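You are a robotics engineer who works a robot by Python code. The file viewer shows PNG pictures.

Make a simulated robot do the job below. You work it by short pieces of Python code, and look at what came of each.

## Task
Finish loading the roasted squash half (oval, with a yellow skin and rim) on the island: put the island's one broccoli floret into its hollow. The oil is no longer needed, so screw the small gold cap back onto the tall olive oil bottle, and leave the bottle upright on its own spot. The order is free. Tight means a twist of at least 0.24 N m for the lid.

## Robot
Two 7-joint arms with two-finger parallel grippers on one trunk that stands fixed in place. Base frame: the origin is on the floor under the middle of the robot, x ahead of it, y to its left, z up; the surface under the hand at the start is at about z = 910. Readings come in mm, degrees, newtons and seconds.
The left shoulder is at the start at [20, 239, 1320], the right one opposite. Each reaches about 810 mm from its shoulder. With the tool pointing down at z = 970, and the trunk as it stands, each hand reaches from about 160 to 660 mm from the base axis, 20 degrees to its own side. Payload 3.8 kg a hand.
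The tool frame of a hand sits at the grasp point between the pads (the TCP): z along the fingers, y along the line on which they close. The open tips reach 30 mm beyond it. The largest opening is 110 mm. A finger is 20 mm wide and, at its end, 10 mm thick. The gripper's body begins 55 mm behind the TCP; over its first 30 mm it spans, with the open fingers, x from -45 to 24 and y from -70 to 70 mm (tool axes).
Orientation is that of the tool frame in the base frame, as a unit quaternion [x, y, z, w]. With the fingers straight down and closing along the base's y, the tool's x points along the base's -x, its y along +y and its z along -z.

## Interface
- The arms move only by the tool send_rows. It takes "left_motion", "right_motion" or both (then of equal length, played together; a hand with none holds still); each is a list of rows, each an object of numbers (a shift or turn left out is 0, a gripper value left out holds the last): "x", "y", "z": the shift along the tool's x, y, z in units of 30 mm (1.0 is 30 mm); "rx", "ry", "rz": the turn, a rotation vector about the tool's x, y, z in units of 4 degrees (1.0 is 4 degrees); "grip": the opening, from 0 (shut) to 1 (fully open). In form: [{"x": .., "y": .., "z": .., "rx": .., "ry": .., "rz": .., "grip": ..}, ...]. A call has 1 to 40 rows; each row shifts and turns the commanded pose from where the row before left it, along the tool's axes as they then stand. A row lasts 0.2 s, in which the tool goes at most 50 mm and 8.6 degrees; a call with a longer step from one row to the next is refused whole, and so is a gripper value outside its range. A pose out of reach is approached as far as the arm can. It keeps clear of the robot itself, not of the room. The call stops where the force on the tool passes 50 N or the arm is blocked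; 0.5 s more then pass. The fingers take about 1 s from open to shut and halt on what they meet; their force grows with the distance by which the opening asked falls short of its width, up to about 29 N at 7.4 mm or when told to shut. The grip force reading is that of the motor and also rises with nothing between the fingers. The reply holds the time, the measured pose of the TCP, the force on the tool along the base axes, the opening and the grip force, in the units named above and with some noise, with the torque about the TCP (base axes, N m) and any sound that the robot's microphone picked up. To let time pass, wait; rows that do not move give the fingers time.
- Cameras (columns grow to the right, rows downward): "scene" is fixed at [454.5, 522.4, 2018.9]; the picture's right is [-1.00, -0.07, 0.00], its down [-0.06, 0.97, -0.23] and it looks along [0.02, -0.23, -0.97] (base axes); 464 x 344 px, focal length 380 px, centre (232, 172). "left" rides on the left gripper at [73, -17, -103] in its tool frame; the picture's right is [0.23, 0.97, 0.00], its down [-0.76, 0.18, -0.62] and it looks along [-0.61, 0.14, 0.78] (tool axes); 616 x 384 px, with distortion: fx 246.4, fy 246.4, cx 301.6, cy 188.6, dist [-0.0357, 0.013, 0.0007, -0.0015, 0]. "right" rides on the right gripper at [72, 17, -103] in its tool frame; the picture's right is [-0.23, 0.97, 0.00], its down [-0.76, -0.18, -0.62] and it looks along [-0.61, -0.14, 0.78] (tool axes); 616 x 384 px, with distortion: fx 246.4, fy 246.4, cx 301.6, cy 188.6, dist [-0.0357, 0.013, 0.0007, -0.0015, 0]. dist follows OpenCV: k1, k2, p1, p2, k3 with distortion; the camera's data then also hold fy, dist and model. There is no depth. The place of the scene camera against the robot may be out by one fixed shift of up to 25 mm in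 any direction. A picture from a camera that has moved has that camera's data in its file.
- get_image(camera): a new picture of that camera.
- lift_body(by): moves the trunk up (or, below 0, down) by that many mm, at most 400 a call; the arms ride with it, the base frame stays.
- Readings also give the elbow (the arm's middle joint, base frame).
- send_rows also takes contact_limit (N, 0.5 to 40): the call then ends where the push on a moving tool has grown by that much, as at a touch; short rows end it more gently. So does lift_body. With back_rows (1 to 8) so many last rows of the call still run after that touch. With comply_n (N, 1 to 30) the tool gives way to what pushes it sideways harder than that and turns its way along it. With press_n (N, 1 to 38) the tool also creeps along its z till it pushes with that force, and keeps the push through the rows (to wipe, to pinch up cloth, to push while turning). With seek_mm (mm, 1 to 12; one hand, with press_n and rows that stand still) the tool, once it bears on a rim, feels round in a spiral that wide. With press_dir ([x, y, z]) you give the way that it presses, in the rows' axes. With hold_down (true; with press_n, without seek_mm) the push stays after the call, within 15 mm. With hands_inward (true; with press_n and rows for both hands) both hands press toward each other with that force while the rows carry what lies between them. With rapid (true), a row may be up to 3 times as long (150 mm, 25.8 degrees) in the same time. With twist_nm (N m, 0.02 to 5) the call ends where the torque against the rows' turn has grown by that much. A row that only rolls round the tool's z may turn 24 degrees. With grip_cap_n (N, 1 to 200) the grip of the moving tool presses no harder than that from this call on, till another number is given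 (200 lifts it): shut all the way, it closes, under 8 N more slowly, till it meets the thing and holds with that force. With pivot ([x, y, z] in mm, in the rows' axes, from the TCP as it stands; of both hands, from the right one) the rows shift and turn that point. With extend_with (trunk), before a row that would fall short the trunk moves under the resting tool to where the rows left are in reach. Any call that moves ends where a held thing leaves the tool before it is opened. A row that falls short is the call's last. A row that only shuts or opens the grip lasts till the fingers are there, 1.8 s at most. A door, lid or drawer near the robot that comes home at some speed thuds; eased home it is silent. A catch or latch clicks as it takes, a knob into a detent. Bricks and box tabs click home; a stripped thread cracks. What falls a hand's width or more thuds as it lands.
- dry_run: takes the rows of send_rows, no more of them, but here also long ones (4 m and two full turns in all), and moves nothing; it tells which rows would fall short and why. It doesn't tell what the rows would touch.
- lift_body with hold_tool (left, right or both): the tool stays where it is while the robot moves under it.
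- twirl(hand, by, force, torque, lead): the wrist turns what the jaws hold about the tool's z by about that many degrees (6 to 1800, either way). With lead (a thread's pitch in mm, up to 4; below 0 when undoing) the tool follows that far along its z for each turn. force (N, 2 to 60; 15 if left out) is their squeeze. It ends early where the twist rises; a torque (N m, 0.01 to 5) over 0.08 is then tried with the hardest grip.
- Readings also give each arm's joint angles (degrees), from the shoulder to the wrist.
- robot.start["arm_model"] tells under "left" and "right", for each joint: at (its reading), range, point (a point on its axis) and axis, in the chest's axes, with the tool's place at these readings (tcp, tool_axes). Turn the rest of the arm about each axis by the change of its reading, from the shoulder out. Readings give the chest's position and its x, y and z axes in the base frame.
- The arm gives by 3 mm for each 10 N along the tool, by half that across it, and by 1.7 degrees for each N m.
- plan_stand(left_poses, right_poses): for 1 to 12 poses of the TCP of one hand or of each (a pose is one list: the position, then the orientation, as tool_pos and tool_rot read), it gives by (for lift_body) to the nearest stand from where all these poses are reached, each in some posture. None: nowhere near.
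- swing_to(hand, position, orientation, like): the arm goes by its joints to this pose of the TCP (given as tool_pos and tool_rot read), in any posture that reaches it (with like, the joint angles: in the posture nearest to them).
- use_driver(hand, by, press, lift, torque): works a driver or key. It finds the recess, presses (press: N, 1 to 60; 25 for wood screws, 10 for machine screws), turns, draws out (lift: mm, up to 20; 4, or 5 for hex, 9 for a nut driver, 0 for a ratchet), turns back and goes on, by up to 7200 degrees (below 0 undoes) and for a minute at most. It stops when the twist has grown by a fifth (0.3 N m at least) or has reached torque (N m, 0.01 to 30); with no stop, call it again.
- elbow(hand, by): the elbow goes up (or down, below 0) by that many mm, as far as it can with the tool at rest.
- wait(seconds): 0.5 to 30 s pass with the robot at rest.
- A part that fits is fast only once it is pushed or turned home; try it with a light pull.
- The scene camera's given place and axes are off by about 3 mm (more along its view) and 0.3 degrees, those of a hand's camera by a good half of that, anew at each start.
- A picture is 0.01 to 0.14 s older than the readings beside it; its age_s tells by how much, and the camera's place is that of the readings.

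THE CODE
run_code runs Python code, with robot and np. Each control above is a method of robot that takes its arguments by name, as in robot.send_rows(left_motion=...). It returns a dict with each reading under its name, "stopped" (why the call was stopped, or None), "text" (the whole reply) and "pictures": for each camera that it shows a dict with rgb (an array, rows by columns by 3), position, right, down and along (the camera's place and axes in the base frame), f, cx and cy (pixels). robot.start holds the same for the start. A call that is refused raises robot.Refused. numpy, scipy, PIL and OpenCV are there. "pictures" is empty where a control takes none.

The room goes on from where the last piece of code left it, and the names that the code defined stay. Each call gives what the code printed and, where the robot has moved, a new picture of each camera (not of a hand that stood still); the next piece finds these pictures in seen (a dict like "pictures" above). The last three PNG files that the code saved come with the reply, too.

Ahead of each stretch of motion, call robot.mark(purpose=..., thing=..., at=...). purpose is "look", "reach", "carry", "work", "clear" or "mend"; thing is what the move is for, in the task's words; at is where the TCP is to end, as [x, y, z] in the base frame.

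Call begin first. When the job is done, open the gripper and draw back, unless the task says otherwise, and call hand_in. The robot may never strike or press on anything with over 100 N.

Request:
begin()

```text
The code runs in /workdir/runs/start0.
time: 0.0
left_tool_pos: [347.0, 431.2, 1384.1]
left_tool_rot: [-0.001, 1.0, 0.0, 0.0]
left_ft_force: [0.4, 0.6, 1.2]
left_torque: [-0.01, 0.02, 0.0]
left_opening: 110.0
left_grip_force: 0.1
left_joint angles: [-2.4, 128.3, 16.1, 96.7, 129.7, -95.9, 15.3]
left_elbow: [56.5, 487.3, 1526.6]
right_tool_pos: [420.6, 5.4, 1353.6]
right_tool_rot: [-0.001, 1.0, 0.0, 0.0]
right_ft_force: [0.2, -0.4, -1.2]
right_torque: [-0.01, -0.02, -0.01]
right_opening: 109.9
right_grip_force: 0.0
right_joint angles: [111.6, 8.4, -78.7, 77.6, -71.3, 107.9, -105.8]
right_elbow: [319.7, -255.8, 1441.7]
trunk travel left (down, up): [-416.0, 154.0]
chest position: [0.5, -0.3, 1319.4]
chest axes: [[1.0, 0.0004, 0.0], [-0.0004, 1.0, 0.0], [0.0, 0.0, 1.0]]
at 0 s; pictures: scene, right, left
```

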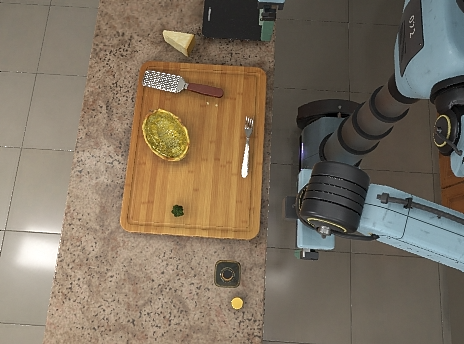

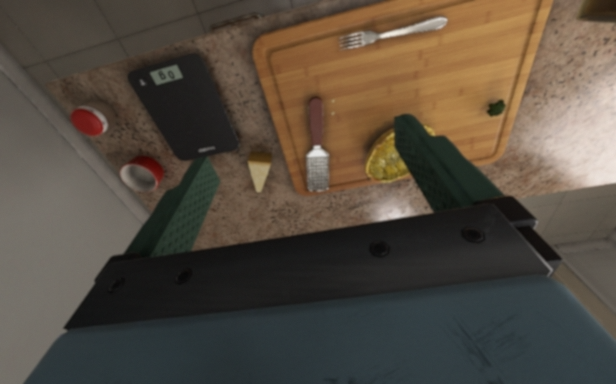

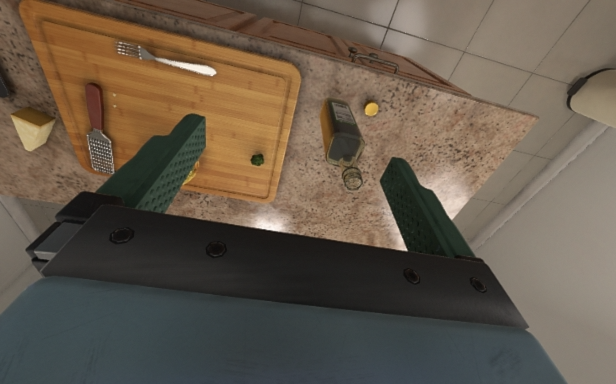

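```python
import numpy as np, cv2
from PIL import Image
S=robot.start
print(S.keys())
P=S['pictures']
for k,v in P.items():
    print(k,{a:b for a,b in v.items() if a!='rgb'})
print(S['arm_model'])
def crop(p,box,sc,name):
    im=Image.fromarray(p['rgb'] if isinstance(p,dict) else p).crop(box)
    im=im.resize((im.width*sc,im.height*sc),Image.BICUBIC); im.save(name)
crop(P['scene'],(100,80,300,330),5,'a.png')
crop(P['left'],(230,60,420,220),6,'b.png')
crop(P['right'],(316,0,616,230),4,'c.png')
```

```text
dict_keys(['stopped', 'text', 'time', 'left_tool_pos', 'left_tool_rot', 'left_ft_force', 'left_torque', 'left_opening', 'left_grip_force', 'left_joint angles', 'left_elbow', 'right_tool_pos', 'right_tool_rot', 'right_ft_force', 'right_torque', 'right_opening', 'right_grip_force', 'right_joint angles', 'right_elbow', 'trunk travel left (down, up)', 'chest position', 'chest axes', 'pictures', 'arm_model'])
scene {'position': array([ 454.5,  522.4, 2018.9]), 'right': array([-0.9979, -0.065 ,  0.    ]), 'down': array([-0.0633,  0.9707, -0.2317]), 'along': array([ 0.0151, -0.2312, -0.9728]), 'f': 380.4, 'cx': 232.0, 'cy': 172.0, 'age_s': 0.084}
right {'position': array([ 350.3,   22.5, 1457.9]), 'right': array([0.2261, 0.974 , 0.0023]), 'down': array([ 0.7609, -0.178 ,  0.624 ]), 'along': array([ 0.6082, -0.1394, -0.7815]), 'f': 246.4, 'cx': 301.6, 'cy': 188.6, 'fy': 246.4, 'dist': array([-0.0357,  0.013 ,  0.0007, -0.0015,  0.    ]), 'model': 'radial', 'age_s': 0.032}
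left {'position': array([ 274. ,  416.6, 1487.4]), 'right': array([-2.265e-01,  9.740e-01,  8.000e-04]), 'down': array([0.762 , 0.1766, 0.6231]), 'along': array([ 0.6068,  0.1416, -0.7821]), 'f': 246.4, 'cx': 301.6, 'cy': 188.6, 'fy': 246.4, 'dist': array([-0.0357,  0.013 ,  0.0007, -0.0015,  0.    ]), 'model': 'radial', 'age_s': 0.054}
{'left': {'at': [-2.4, 128.25, 16.09, 96.72, 129.67, -95.94, 15.33], 'range': [[-66.0, 170.0], [-23.0, 147.0], [-147.0, 147.0], [2.0, 144.0], [-164.0, 164.0], [-115.0, 115.0], [-172.0, 172.0]], 'point': [[20.0, 169.8, 0.0], [20.0, 238.8, 0.0], [22.5, 314.8, 59.8], [57.0, 486.9, 204.7], [152.5, 484.4, 233.3], [346.6, 431.3, 254.3], [346.7, 431.3, 199.3]], 'axis': [[0.0, -1.0, 0.0], [0.9991, 0.0, -0.0418], [-0.0259, -0.7853, -0.6186], [0.2453, 0.5949, -0.7655], [-0.9594, 0.2623, -0.1036], [-0.2637, -0.9646, -0.0002], [-0.0002, -0.0001, 1.0]], 'slides': [False, False, False, False, False, False, False], 'tcp': [346.7, 431.4, 64.3], 'tool_axes': [[-1.0, -0.0007, -0.0002], [-0.0007, 1.0, 0.0001], [0.0002, 0.0001, -1.0]]}, 'right': {'at': [111.59, 8.43, -78.73, 77.6, -71.29, 107.85, -105.76], 'range': [[-66.0, 170.0], [-23.0, 147.0], [-147.0, 147.0], [2.0, 144.0], [-164.0, 164.0], [-115.0, 115.0], [-172.0, 172.0]], 'point': [[20.0, -169.8, 0.0], [20.0, -238.8, 0.0], [109.0, -253.0, 35.2], [318.4, -257.4, 124.3], [369.1, -180.6, 162.6], [421.3, 4.8, 224.8], [421.3, 4.8, 169.8]], 'axis': [[0.0, -1.0, 0.0], [0.368, 0.0, -0.9298], [0.9198, -0.1467, 0.364], [-0.3876, -0.1933, 0.9013], [0.258, 0.916, 0.3074], [-0.9626, 0.2711, 0.0001], [0.0002, 0.0008, -1.0]], 'slides': [False, False, False, False, False, False, False], 'tcp': [421.3, 4.9, 34.8], 'tool_axes': [[-1.0, -0.0005, -0.0002], [-0.0005, 1.0, 0.0008], [0.0002, 0.0008, -1.0]]}}
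at 0 s; pictures: a.png, b.png, c.png
```

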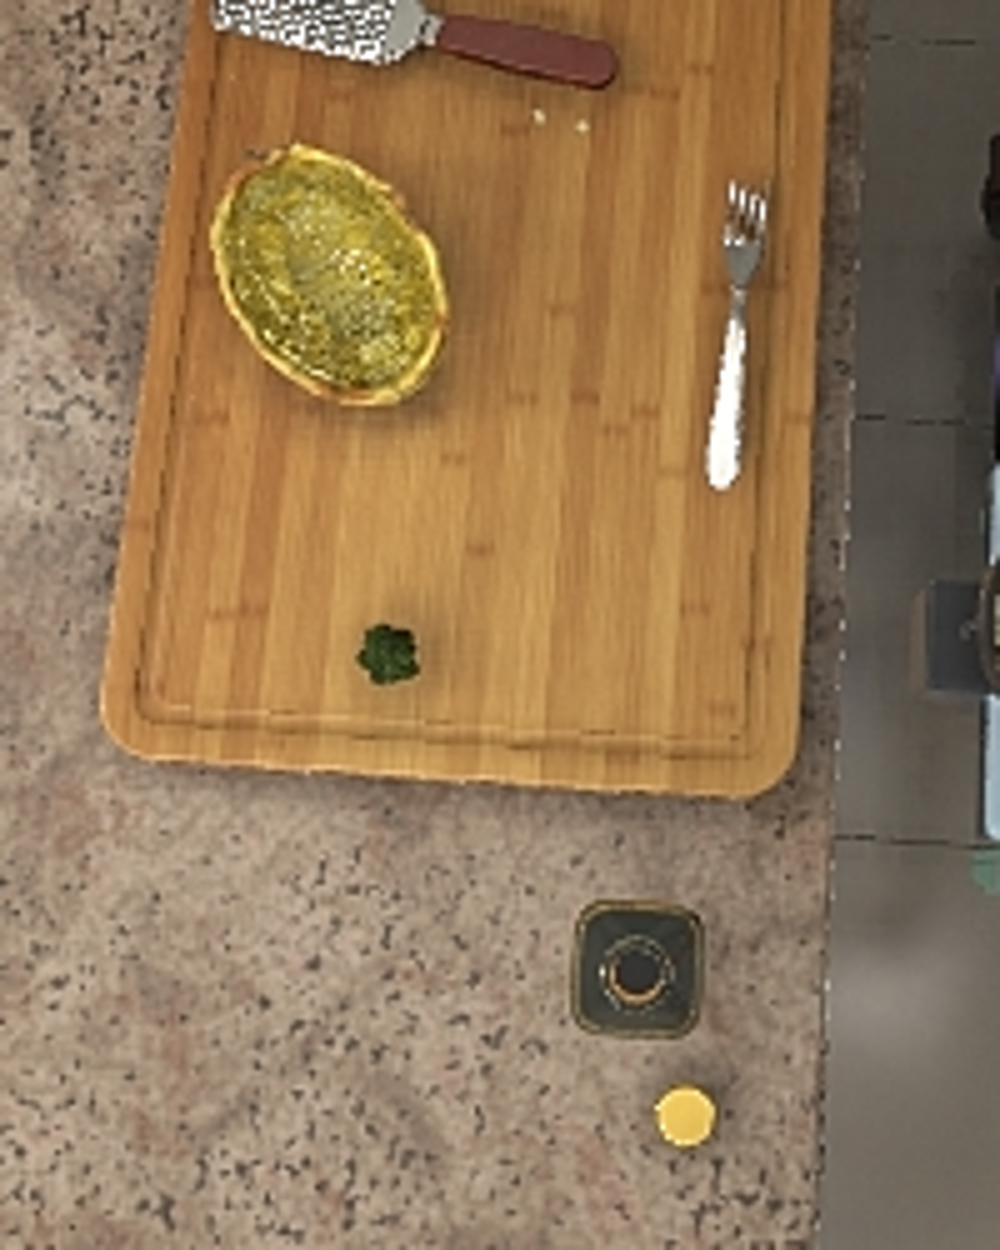

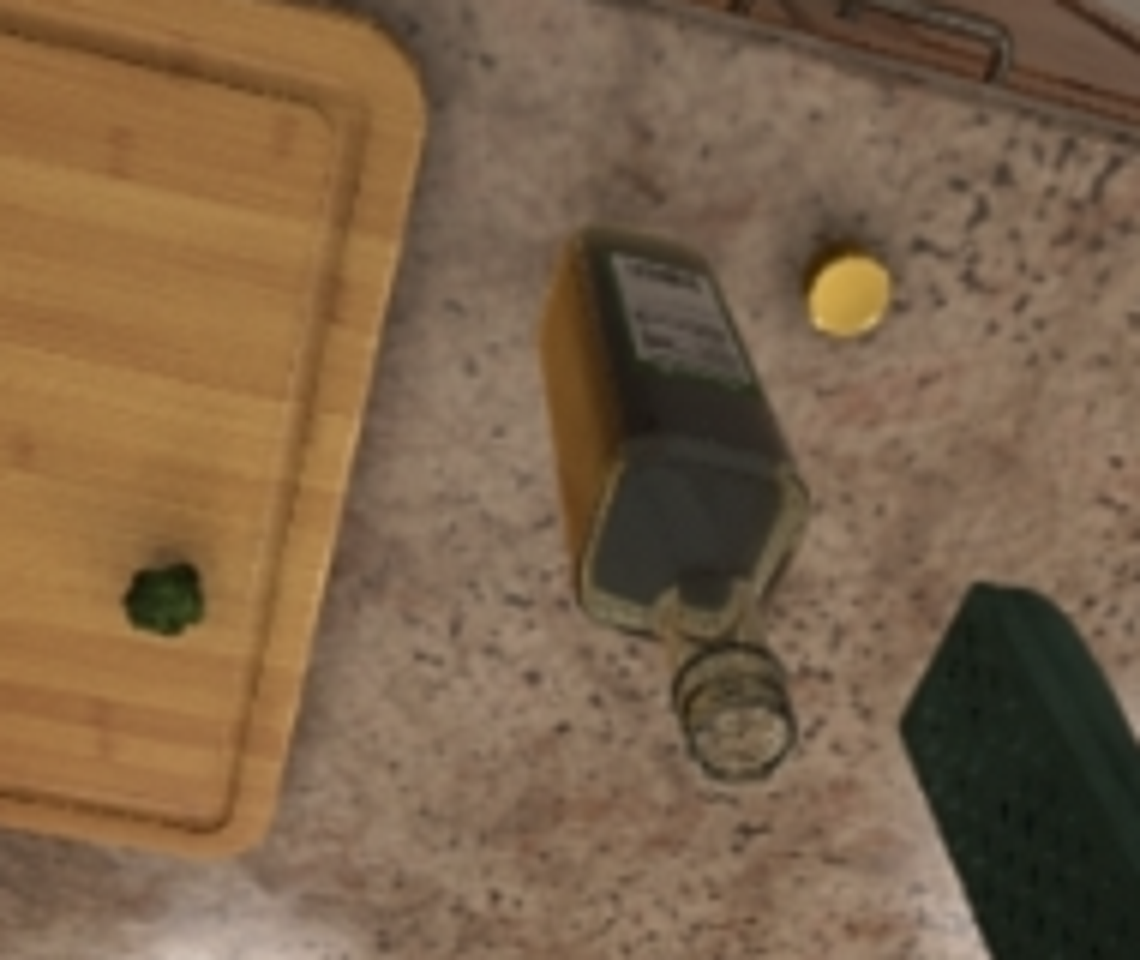

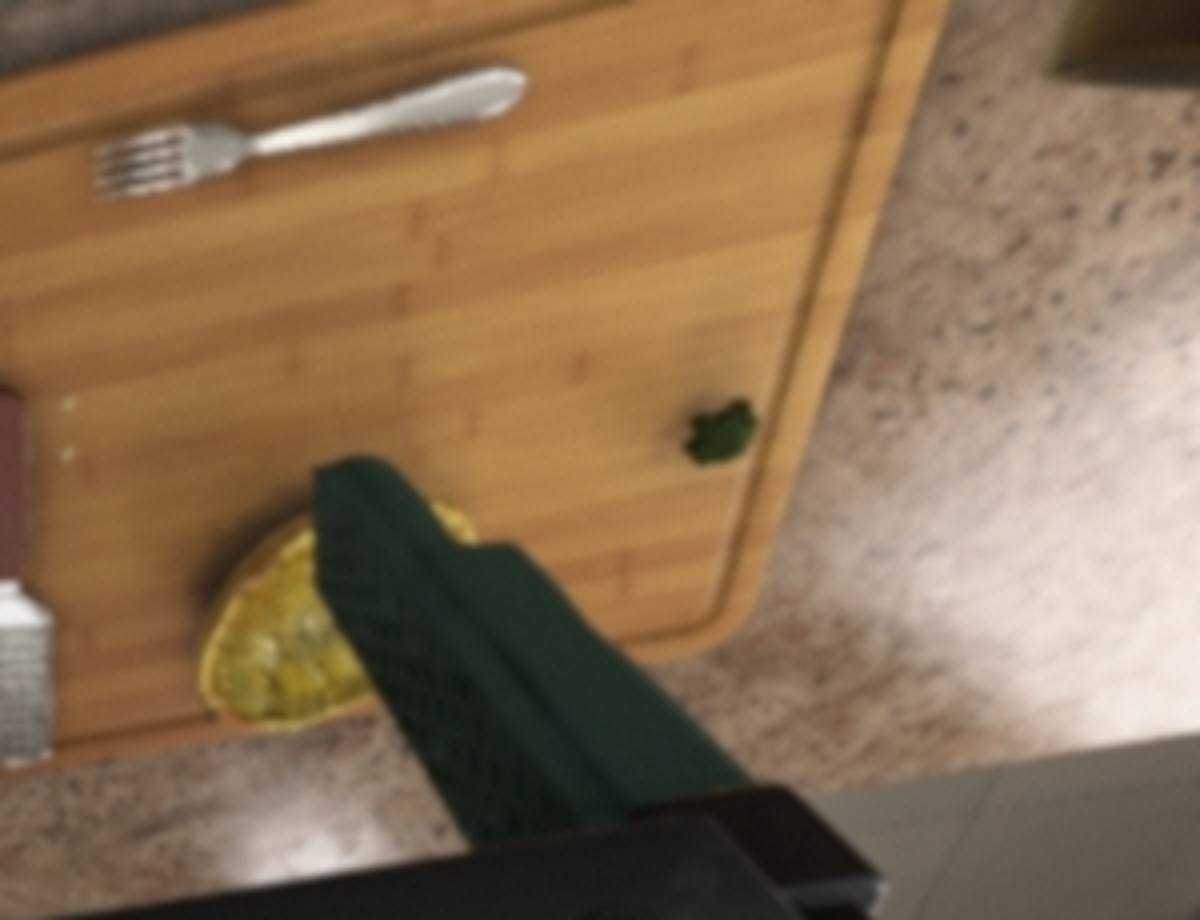

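```python
from scipy.spatial.transform import Rotation as Rot
from scipy.optimize import least_squares
def ray(p,u,v):
    if 'dist' in p:
        K=np.array([[p['f'],0,p['cx']],[0,p['fy'],p['cy']],[0,0,1]])
        x,y=cv2.undistortPoints(np.array([[[u,v]]],float),K,np.array(p['dist']))[0,0]
    else:
        x,y=(u-p['cx'])/p['f'],(v-p['cy'])/p['f']
    d=x*p['right']+y*p['down']+p['along']
    return np.array(p['position'],float),d/np.linalg.norm(d)
def proj(p,X):
    X=np.atleast_2d(X)-p['position']
    x=X@p['right']/(X@p['along']); y=X@p['down']/(X@p['along'])
    if 'dist' in p:
        k1,k2,p1,p2,k3=p['dist']; r2=x*x+y*y; k=1+k1*r2+k2*r2*r2+k3*r2**3
        x,y=x*k+2*p1*x*y+p2*(r2+2*x*x), y*k+p1*(r2+2*y*y)+2*p2*x*y
    return np.squeeze(np.c_[x*p['f']+p['cx'],y*p.get('fy',p['f'])+p['cy']])
def atz(p,u,v,z):
    o,d=ray(p,u,v); return o+d*(z-o[2])/d[2]
def tri(*obs):
    A=np.zeros((3,3));b=np.zeros(3);R=[]
    for p,u,v in obs:
        o,d=ray(p,u,v);M=np.eye(3)-np.outer(d,d);A+=M;b+=M@o;R.append((o,M))
    X=np.linalg.solve(A,b)
    return X.round(1),[round(float(np.linalg.norm(M@(X-o))),1) for o,M in R]
def avg(cam,n=8):
    ps=[robot.get_image(camera=cam)['pictures'][cam] for i in range(n)]
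    p=dict(ps[-1]); p['rgb']=np.mean([q['rgb'].astype(float) for q in ps],0).round().astype(np.uint8)
    for k in ('position','right','down','along'): p[k]=np.mean([q[k] for q in ps],0)
    return p
S0=avg('scene');L0=avg('left');R0=avg('right')
print(L0['position'],R0['position'])
def gcrop(p,box,sc,name,step=10,gam=1.0,pts=None):
    a=p['rgb'] if isinstance(p,dict) else p
    a=(255*(a/255.)**gam).astype(np.uint8)
    im=Image.fromarray(a).crop(box)
    im=np.array(im.resize((im.width*sc,im.height*sc),Image.BICUBIC))
    for u in range((box[0]//step+1)*step,box[2],step):
        x=int((u-box[0]+.5)*sc); cv2.line(im,(x,0),(x,8),(255,255,255),1); cv2.putText(im,str(u),(x-12,22),0,0.4,(255,255,255),1)
    for v in range((box[1]//step+1)*step,box[3],step):
        y=int((v-box[1]+.5)*sc); cv2.line(im,(0,y),(8,y),(255,255,255),1); cv2.putText(im,str(v),(10,y+4),0,0.4,(255,255,255),1)
    if pts is not None:
        for u,v in np.atleast_2d(pts):
            cv2.circle(im,(int((u-box[0]+.5)*sc),int((v-box[1]+.5)*sc)),1,(255,0,0),-1)
    Image.fromarray(im).save(name)
def c(x,y,box,sc): return (box[0]+x/sc-.5, box[1]+y/sc-.5)
sb=lambda x,y:c(x,y,(100,80),5); lb=lambda x,y:c(x,y,(230,60),6); rb=lambda x,y:c(x,y,(316,0),4)
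print('broc LR',tri((L0,*lb(165,599)),(R0,*rb(722,432))))
print('broc all',tri((L0,*lb(165,599)),(R0,*rb(722,432)),(S0,*sb(389,654))))
print('cap',tri((L0,*lb(849,296)),(S0,*sb(686,1117))))
print('mouth',tri((L0,*lb(738,725)),(S0,*sb(636,972))))
gcrop(L0,(0,0,310,220),4,'a.png',20)
gcrop(R0,(230,0,570,220),4,'b.png',20)
gcrop(S0,(110,20,290,250),5,'c.png',20)
```

```text
[ 274.   416.6 1487.4] [ 350.3   22.5 1457.9]
broc LR (array([621.1, 381.9, 954.9]), [0.6, 0.6])
broc all (array([620.6, 384.9, 952.6]), [3.4, 2.6, 5.5])
cap (array([437.7, 624.6, 929. ]), [4.5, 4.5])
mouth (array([ 466.1,  542.6, 1195.7]), [4.0, 4.0])
at 0 s; pictures: a.png, b.png, c.png
```

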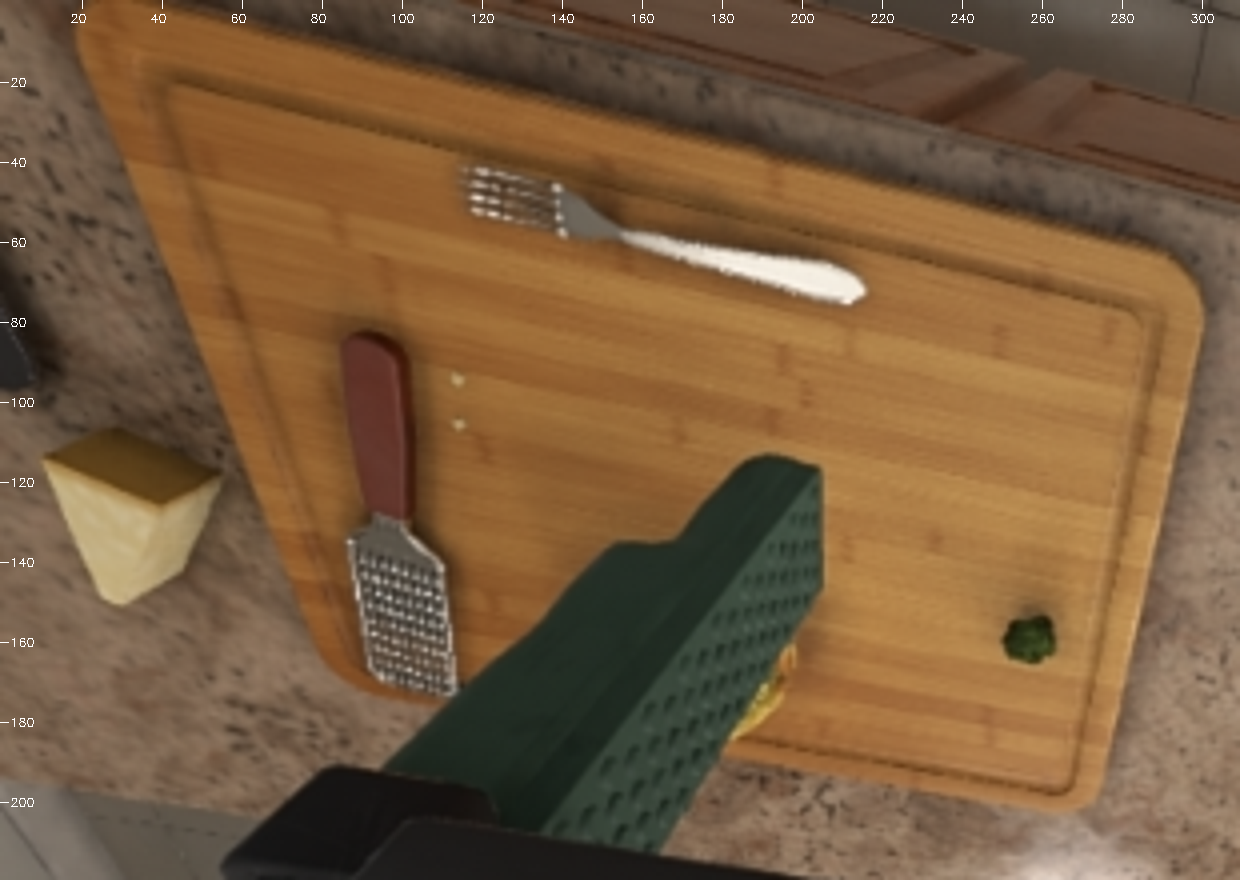

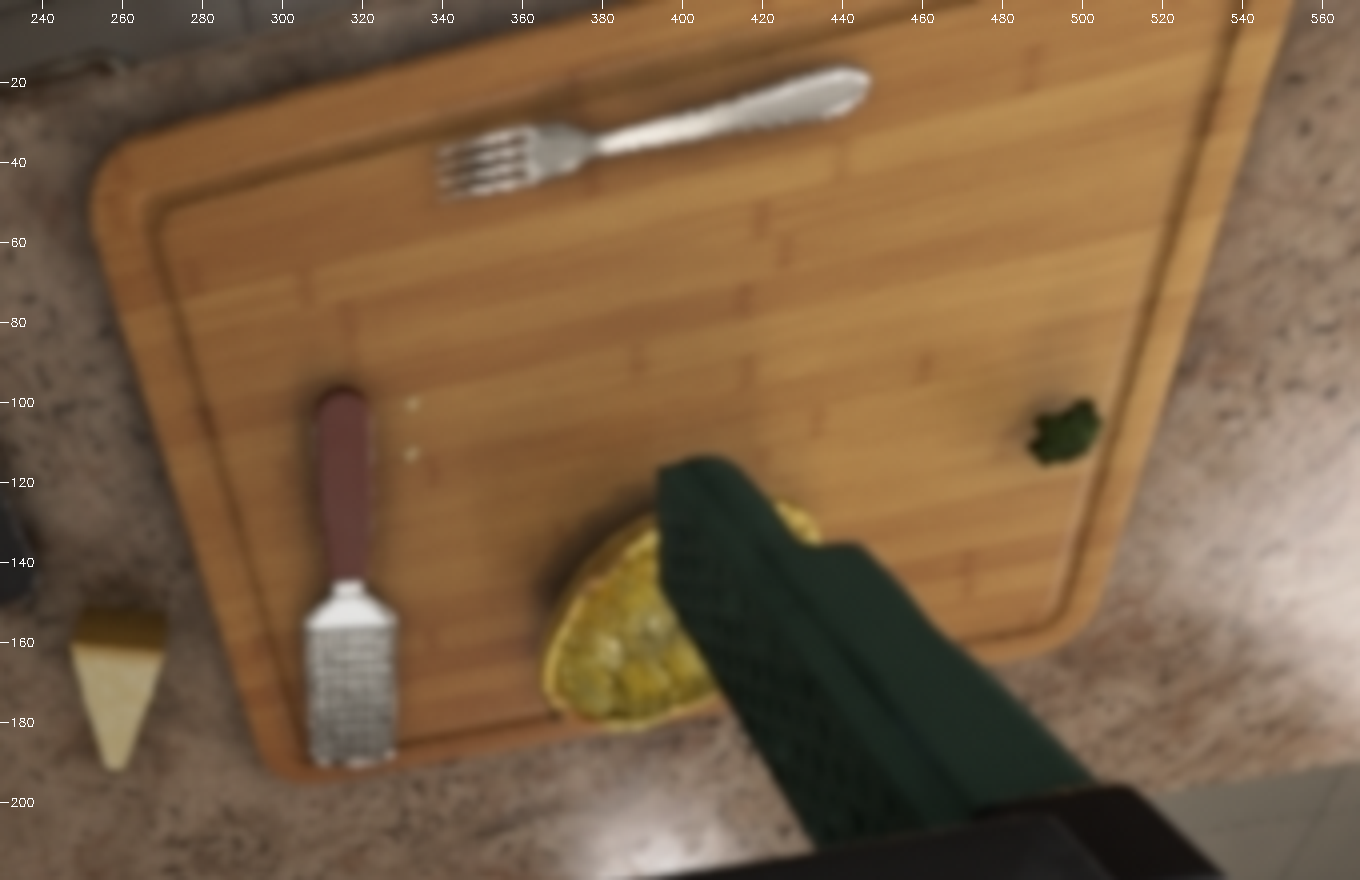

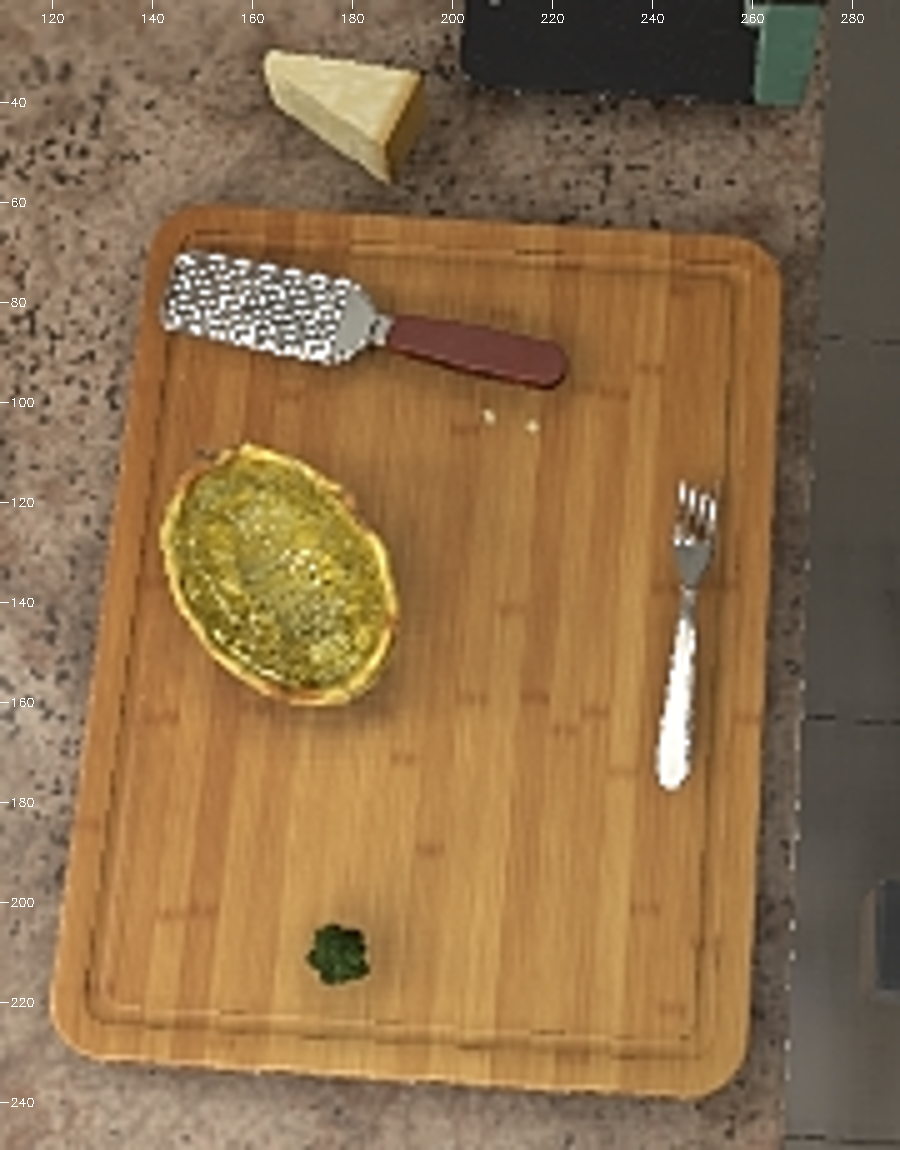

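```python
l=lambda x,y:c(x,y,(0,0),4); r=lambda x,y:c(x,y,(230,0),4); s=lambda x,y:c(x,y,(110,20),5)
feat={'cr1':(l(458,380),r(412,404),s(532,426)),'cr2':(l(459,425),r(411,454),s(489,416)),
'k1':(l(935,540),r(925,367),s(429,850)),'k2':(l(1000,340),r(1031,68),s(645,908)),'k3':(l(783,358),r(762,218),s(536,698)),
'k4':(l(679,430),r(637,359),s(513,609)),'fork':(l(866,290),r(871,86),s(671,790)),'broc':(l(1029,638),r(1066,432),s(339,954)),'cheesetip':(l(117,603),r(115,769),s(266,58))}
XS=[];US=[]
for k,(a,b,d) in feat.items():
    X,e=tri((L0,*a),(R0,*b)); print(k,X,e,(atz(S0,*d,X[2])-X).round(1)); XS.append(X);US.append(d)
def shifted(t):
    p=dict(S0);p['position']=S0['position']+t;return p
f=least_squares(lambda t:(proj(shifted(t),np.array(XS))-np.array(US)).ravel(),np.zeros(3));print(f.x,f.fun.round(1))
S1=shifted(f.x)
print('cap',tri((L0,*lb(849,296)),(S1,*sb(686,1117))))
print('mouth',tri((L0,*lb(738,725)),(S1,*sb(636,972))))
gcrop(L0,(310,85,390,200),10,'a.png',10,0.7)
gcrop(S0,(205,250,255,320),16,'b.png',10,0.7)
```

```text
cr1 [538.8  47.2 931.4] [1.5, 1.5] [-4.3  8.2 -0. ]
cr2 [565.7  42.4 932.4] [1.4, 1.4] [-4.5  8.5 -0. ]
k1 [578.5 315.  932. ] [1.3, 1.3] [-4.1  8.2  0. ]
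k2 [450.9 341.9 930.4] [1.1, 1.1] [-3.9  6.8 -0. ]
k3 [486.9 226.3 931. ] [1.4, 1.4] [32.3  1.3  0. ]
k4 [542.  165.9 930.3] [1.3, 1.3] [-4.9  7.2  0. ]
fork [441.1 270.8 932.7] [2.0, 2.0] [-5.   7.7  0. ]
broc [620.3 381.3 955.6] [0.9, 0.9] [-3.3  8.6  0. ]
cheesetip [ 724.6 -181.3  953.5] [2.0, 2.0] [-5.4  8.3  0. ]
[-0.53445943 -4.19962834 10.00505817] [-1.4  0.  -1.3 -0.1 -1.2 -0.8 -1.5 -0.4 10.6  2.5 -1.6 -0.  -1.9 -0.5
 -0.7 -1.2 -1.2  0.6]
cap (array([436.5, 621.5, 935.2]), [3.5, 3.5])
mouth (array([ 464.9,  540. , 1198.7]), [2.4, 2.4])
at 0 s; pictures: a.png, b.png
```

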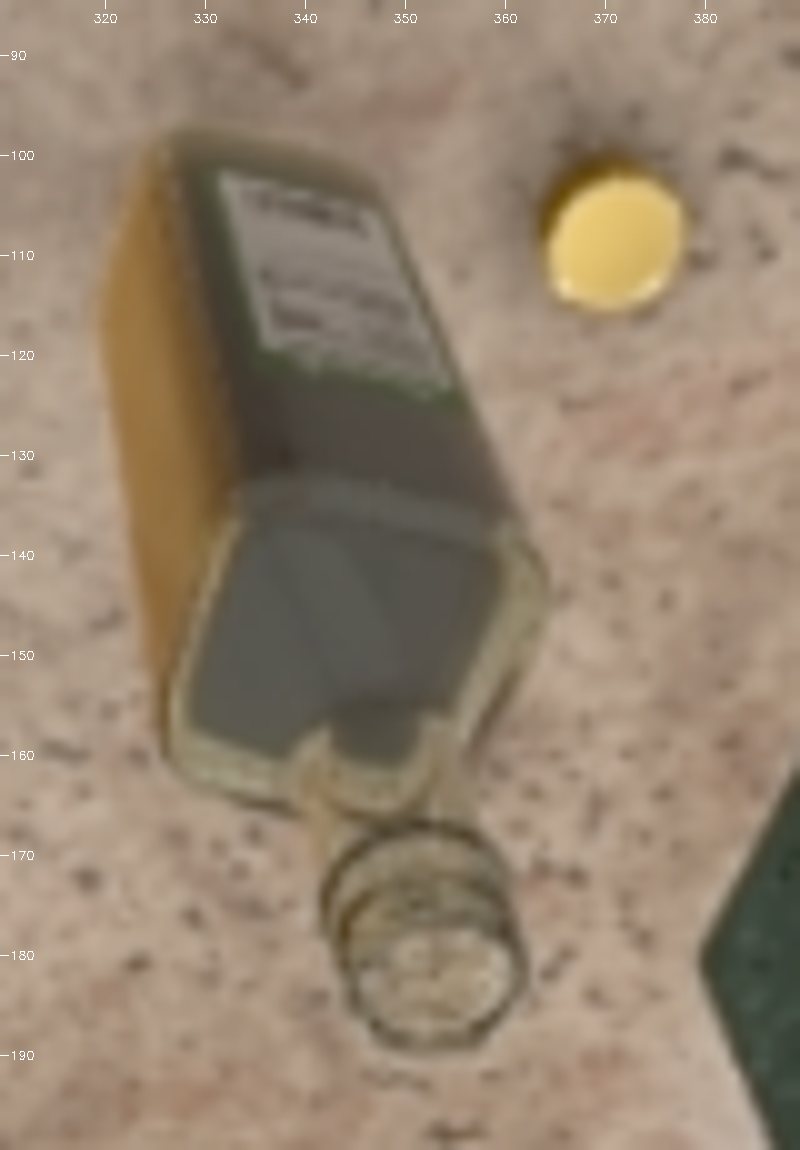

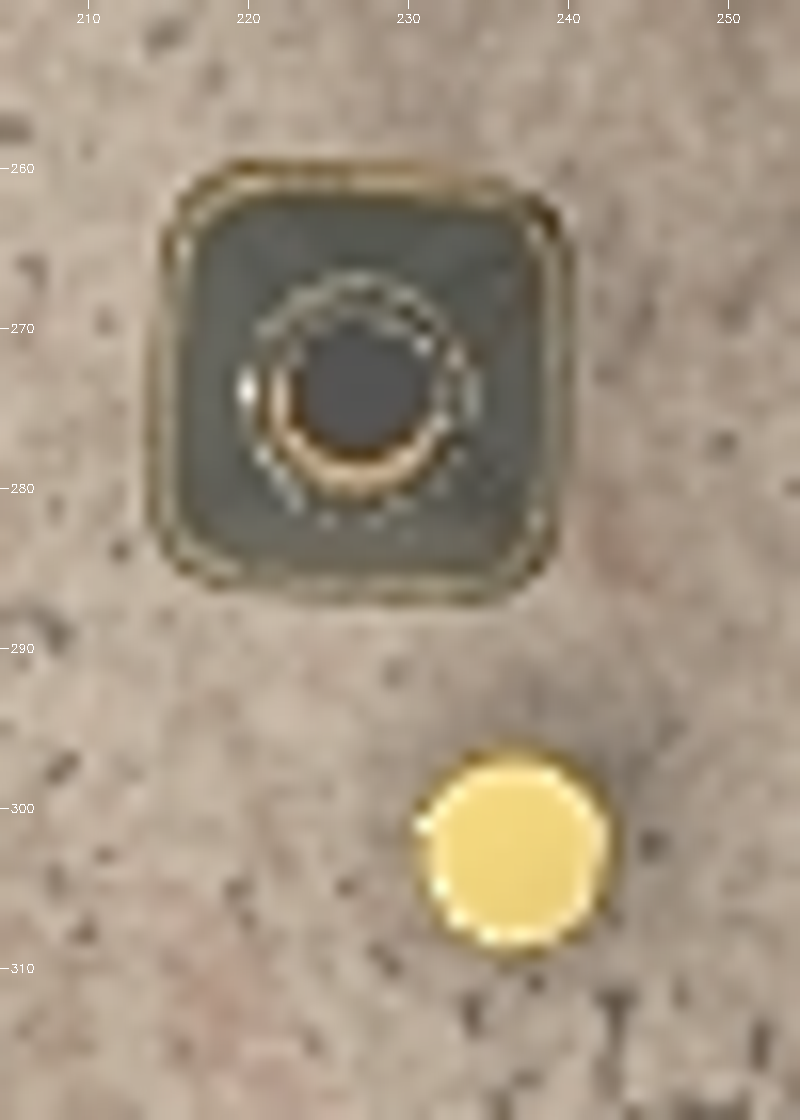

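```python
idx=[0,1,2,3,5,6,7,8]
f=least_squares(lambda t:(proj(shifted(t),np.array(XS)[idx])-np.array(US)[idx]).ravel(),np.zeros(3));print(f.x,f.fun.round(1))
S1=shifted(f.x)
print('cap',tri((L0,371,108.8),(S1,236.6,302.8)))
print('mouth',tri((L0,353.2,180.8),(S1,226.8,274)))
for z in (910,1100,1120):
    print(z,[atz(S1,*q,z).round(1) for q in [(213.8,273),(240.3,274),(227.5,259.6),(226.5,287.4)]])
print('capdia',atz(S1,230.4,302.8,928),atz(S1,243,302.8,928))
for z in (960,975,990):
    print('squash',z,atz(S1,*s(279,576),z))
print(tri((R0,*r(545,680)),(S1,*s(245,447))))
print('edge',atz(S1,*s(790,1000),910),atz(S1,*s(820,200),910))
def circ(cen,rad,n=48):
    t=np.linspace(0,2*np.pi,n,endpoint=False);return np.array(cen)+rad*np.c_[np.cos(t),np.sin(t),0*t]
def rsq(cen,h,rr,yaw=0,n=64):
    t=np.linspace(0,2*np.pi,n,endpoint=False)+1e-3
    q=np.c_[np.sign(np.cos(t))*(h-rr)+rr*np.cos(t),np.sign(np.sin(t))*(h-rr)+rr*np.sin(t),0*t]
    return np.array(cen)+Rot.from_euler('z',yaw,degrees=True).apply(q)
pts=np.vstack([rsq([468.5,538,z],30,11,1) for z in (910,1100)]+[circ([468.5,538,1197],14),circ([468.5,538,1180],16),circ([441,619,930],17),circ([441,619,910],17)])
gcrop(L0,(310,85,390,200),10,'a.png',10,0.7,proj(L0,pts))
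```

```text
[ 4.35022928 -7.64320368  0.87865478] [ 0.  -0.  -0.  -0.1  0.1 -0.1  0.1  0.3 -0.2  0.2 -0.2  0.   0.4 -0.3
 -0.3 -0. ]
cap (array([439.5, 619.9, 932. ]), [0.0, 0.0])
mouth (array([ 467.8,  539.2, 1197.4]), [0.7, 0.7])
910 [array([508.2, 546.6, 910. ]), array([433.5, 544.4, 910. ]), array([472.2, 507.3, 910. ]), array([469.8, 583.1, 910. ])]
1100 [array([ 499.8,  541.1, 1100. ]), array([ 437.8,  539.3, 1100. ]), array([ 469.9,  508.6, 1100. ]), array([ 468. ,  571.4, 1100. ])]
1120 [array([ 498.9,  540.5, 1120. ]), array([ 438.3,  538.8, 1120. ]), array([ 469.7,  508.7, 1120. ]), array([ 467.8,  570.2, 1120. ])]
capdia [456.28968922 621.44527452 928.        ] [422.00169738 619.21186489 928.        ]
squash 960 [677.79348319 163.40369504 960.        ]
squash 975 [674.6945825  168.37671133 975.        ]
squash 990 [671.59568181 173.34972763 990.        ]
(array([699.6,  95.2, 983.9]), [1.8, 1.8])
edge [363.6507074  386.18293997 910.        ] [ 366.74940946 -130.00317524  910.        ]
at 0 s; pictures: a.png
```

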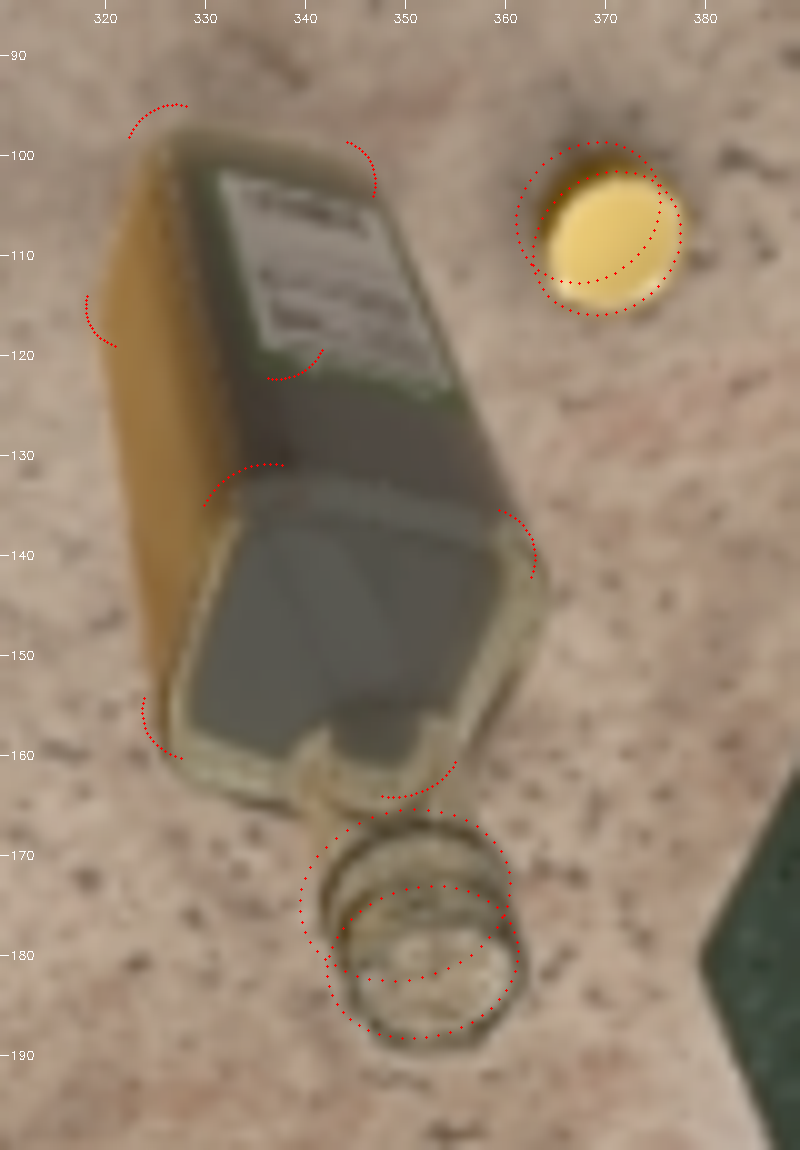

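```python
gcrop(S0,(270,90,464,290),6,'a.png',10,0.7)
gcrop(S0,(230,0,330,60),10,'b.png',10,0.7)
def ori(yaw=0,tilt=0):
    # yaw about base z from the standard down pose; tilt>0: fingers lean away from the camera side
    return Rot.from_euler('z',yaw,degrees=True)*Rot.from_quat([0,1,0,0])*Rot.from_euler('y',-tilt,degrees=True)
print(ori(0,25).as_matrix().round(2))
def pose(p,R): return [float(a) for a in list(p)+list(R.as_quat())]
# right hand at the bottle?
z=np.array([0.5,0.866,0]);x=np.array([0,0,1.]);Rr=Rot.from_matrix(np.c_[x,np.cross(z,x),z])
print(robot.plan_stand(right_poses=[pose([462,528,1080],Rr)])['text'])
for nm,p,R in [('cap',[439.5,620,945],ori(-80,0)),('cap t',[439.5,624,945],ori(-80,10)),('mouth',[468,540,1220],ori(-80,0)),('broc',[612,381,970],ori(10,20)),('sq',[667,168,1000],ori(-5,20))]:
    print(nm,robot.plan_stand(left_poses=[pose(p,R)])['text'])
```

```text
[[-0.91  0.    0.42]
 [ 0.    1.    0.  ]
 [-0.42  0.   -0.91]]
by: None
cap by: -200.0
cap t by: -200.0
mouth by: 100.0
broc by: -100.0
sq by: -100.0
at 0 s; pictures: scene, a.png, b.png
```

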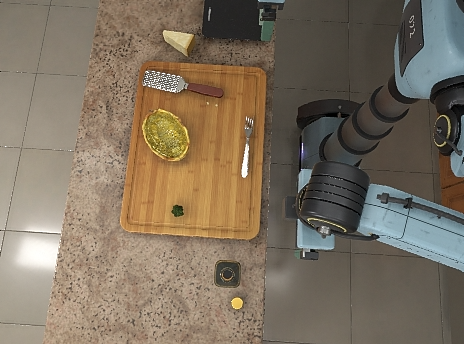

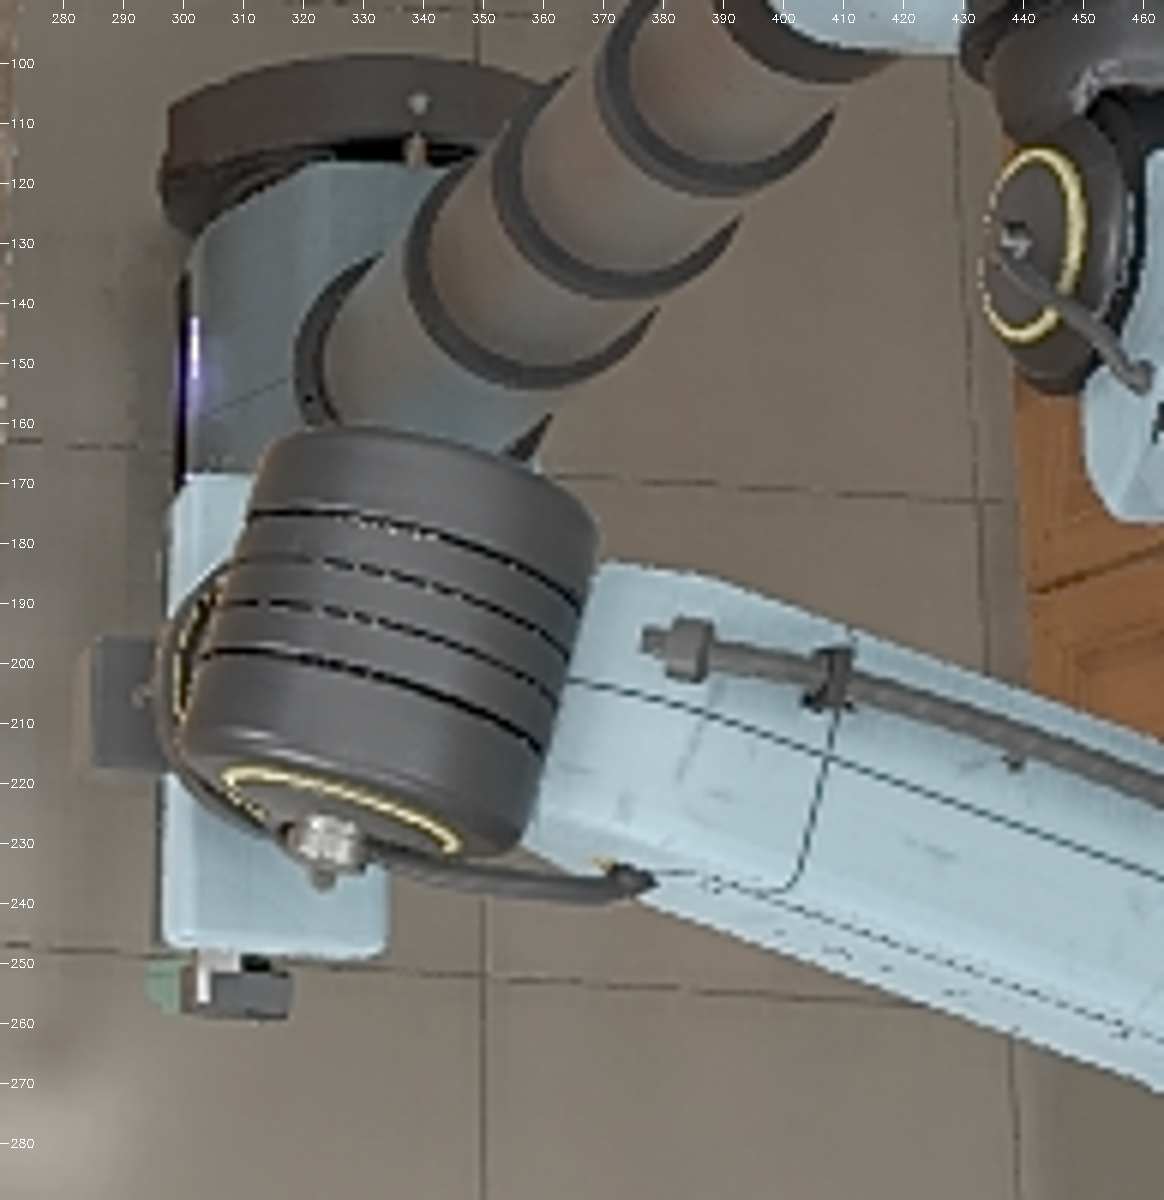

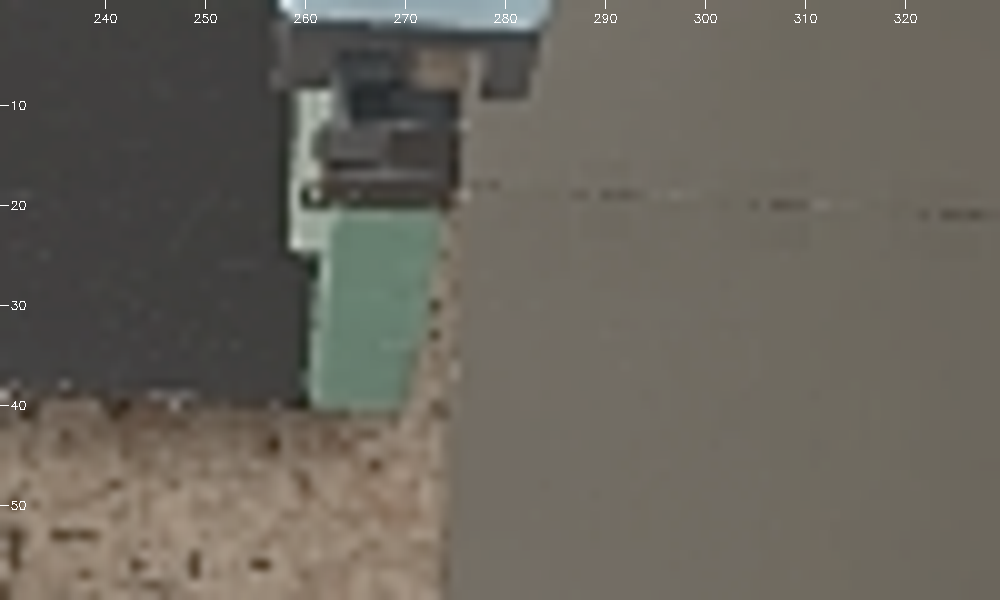

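```python
from scipy.interpolate import PchipInterpolator, CubicSpline
last=dict(robot.start)
def cur(h='left'): return np.array(last[h+'_tool_pos'],float),Rot.from_quat(last[h+'_tool_rot'])
def rows_from(ps,Rs,gs=None):
    out=[]
    for i in range(1,len(ps)):
        d=Rs[i-1].inv().apply(ps[i]-ps[i-1])/30; w=(Rs[i-1].inv()*Rs[i]).as_rotvec(degrees=True)/4
        q=dict(x=d[0],y=d[1],z=d[2],rx=w[0],ry=w[1],rz=w[2]); q={k:float(v) for k,v in q.items()}
        if gs is not None and gs[i] is not None: q['grip']=float(gs[i])
        out.append(q)
    return out
def path(wps,n,yaw0,tilt0=0,grip=None,start=None,ts=None):
    # wps: list of (x,y,z,yaw,tilt); smooth curve from the present pose, eased in and out
    p0,R0_=start or cur()
    W=np.array([list(p0)+[yaw0,tilt0]]+[list(w) for w in wps],float)
    if ts is None:
        d=np.maximum(np.linalg.norm(np.diff(W[:,:3],axis=0),axis=1)/40,np.linalg.norm(np.diff(W[:,3:],axis=0),axis=1)/8)
        ts=np.r_[0,np.cumsum(d)]/d.sum()
    v=np.minimum(1,np.minimum(np.arange(n)+.7,n-1-np.arange(n)+.7)/min(3,n/2)); u=np.r_[0,np.cumsum(v)]/v.sum()
    Q=PchipInterpolator(ts,W)(u)
    e=(ori(yaw0,tilt0).inv()*R0_).as_rotvec()
    Rs=[ori(q[3],q[4])*Rot.from_rotvec(e*(1-a)) for q,a in zip(Q,u)]
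    rows=rows_from(Q[:,:3],Rs,None if grip is None else [grip]*(n+1))
    print('max step',max(30*np.linalg.norm([q['x'],q['y'],q['z']]) for q in rows).round(1),max(4*np.linalg.norm([q['rx'],q['ry'],q['rz']]) for q in rows).round(1))
    return rows
def show(o):
    print('stopped',o['stopped'],'t',o['time'])
    for k in ('left_tool_pos','left_tool_rot','left_ft_force','left_torque','left_opening','left_grip_force','left_joint angles','left_elbow','chest position'): print(' ',k,o.get(k))
def go(rows,**kw):
    global last
    o=robot.send_rows(left_motion=rows,**kw); last=o; print(o['text']); return o
r1=path([(432,632,1295,-80,0)],13,0)
r2=path([(437,634,1020,-80,0),(439.5,620,943,-80,0)],12,-80,start=(np.array([432,632,1295.]),ori(-80)))
print(robot.dry_run(left_motion=r1+r2)['text'])
r3=path([(437,634,1150,-80,0),(450,600,1250,40,0),(468,540,1245,170,0)],10,-80,start=(np.array([439.5,620,943.]),ori(-80)))
print(robot.dry_run(left_motion=r1+r2+r3+[dict(z=1)]+[dict(rz=20)]*4)['text'])
for u,v,z in [(281.5,207,1440),(284.5,207,1475),(284.5,196,1475),(284.5,217,1475),(297,169,1480),(296.5,247,1480),(334,248,1480),(314,166,1574),(369,178,1574),(300,213,1574),(356,229,1574),(323,237,1574),(295,205,1520)]:
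    print((u,v),(atz(S1,u,v,z)-[347,431.2,1384]).round(1))
```

```text
max step 22.6 7.7
max step 37.7 0.0
left hand would fall short: row 22, 23, 24, 25 (row 22: joint 1 at its end (1 is at the shoulder); short by 33.0 mm and 0.0 degrees; another posture of the arm reaches the last pose; with extend_with the robot looks for a place from which the rows are in reach)
max step 121.7 51.3
left hand would fall short: row 22, 23, 24, 25, 26 (row 22: joint 1 at its end (1 is at the shoulder); short by 33.0 mm and 0.0 degrees; another posture of the arm reaches the last pose; with extend_with the robot looks for a place from which the rows are in reach)
(281.5, 207) [41.5 -4.1 56. ]
(284.5, 207) [41.5  0.9 91. ]
(284.5, 196) [ 42.  -15.2  91. ]
(284.5, 217) [41.  15.3 91. ]
(297, 169) [ 25.7 -55.4  96. ]
(296.5, 247) [23.6 56.6 96. ]
(334, 248) [-28.6  54.6  96. ]
(314, 166) [ 20.3 -36.3 190. ]
(369, 178) [-45.8 -25.7 190. ]
(300, 213) [ 35.9  21.8 190. ]
(356, 229) [-29.6  36.2 190. ]
(323, 237) [  8.6  47.9 190. ]
(295, 205) [ 33.5   4.1 136. ]
at 0 s; pictures: scene
```

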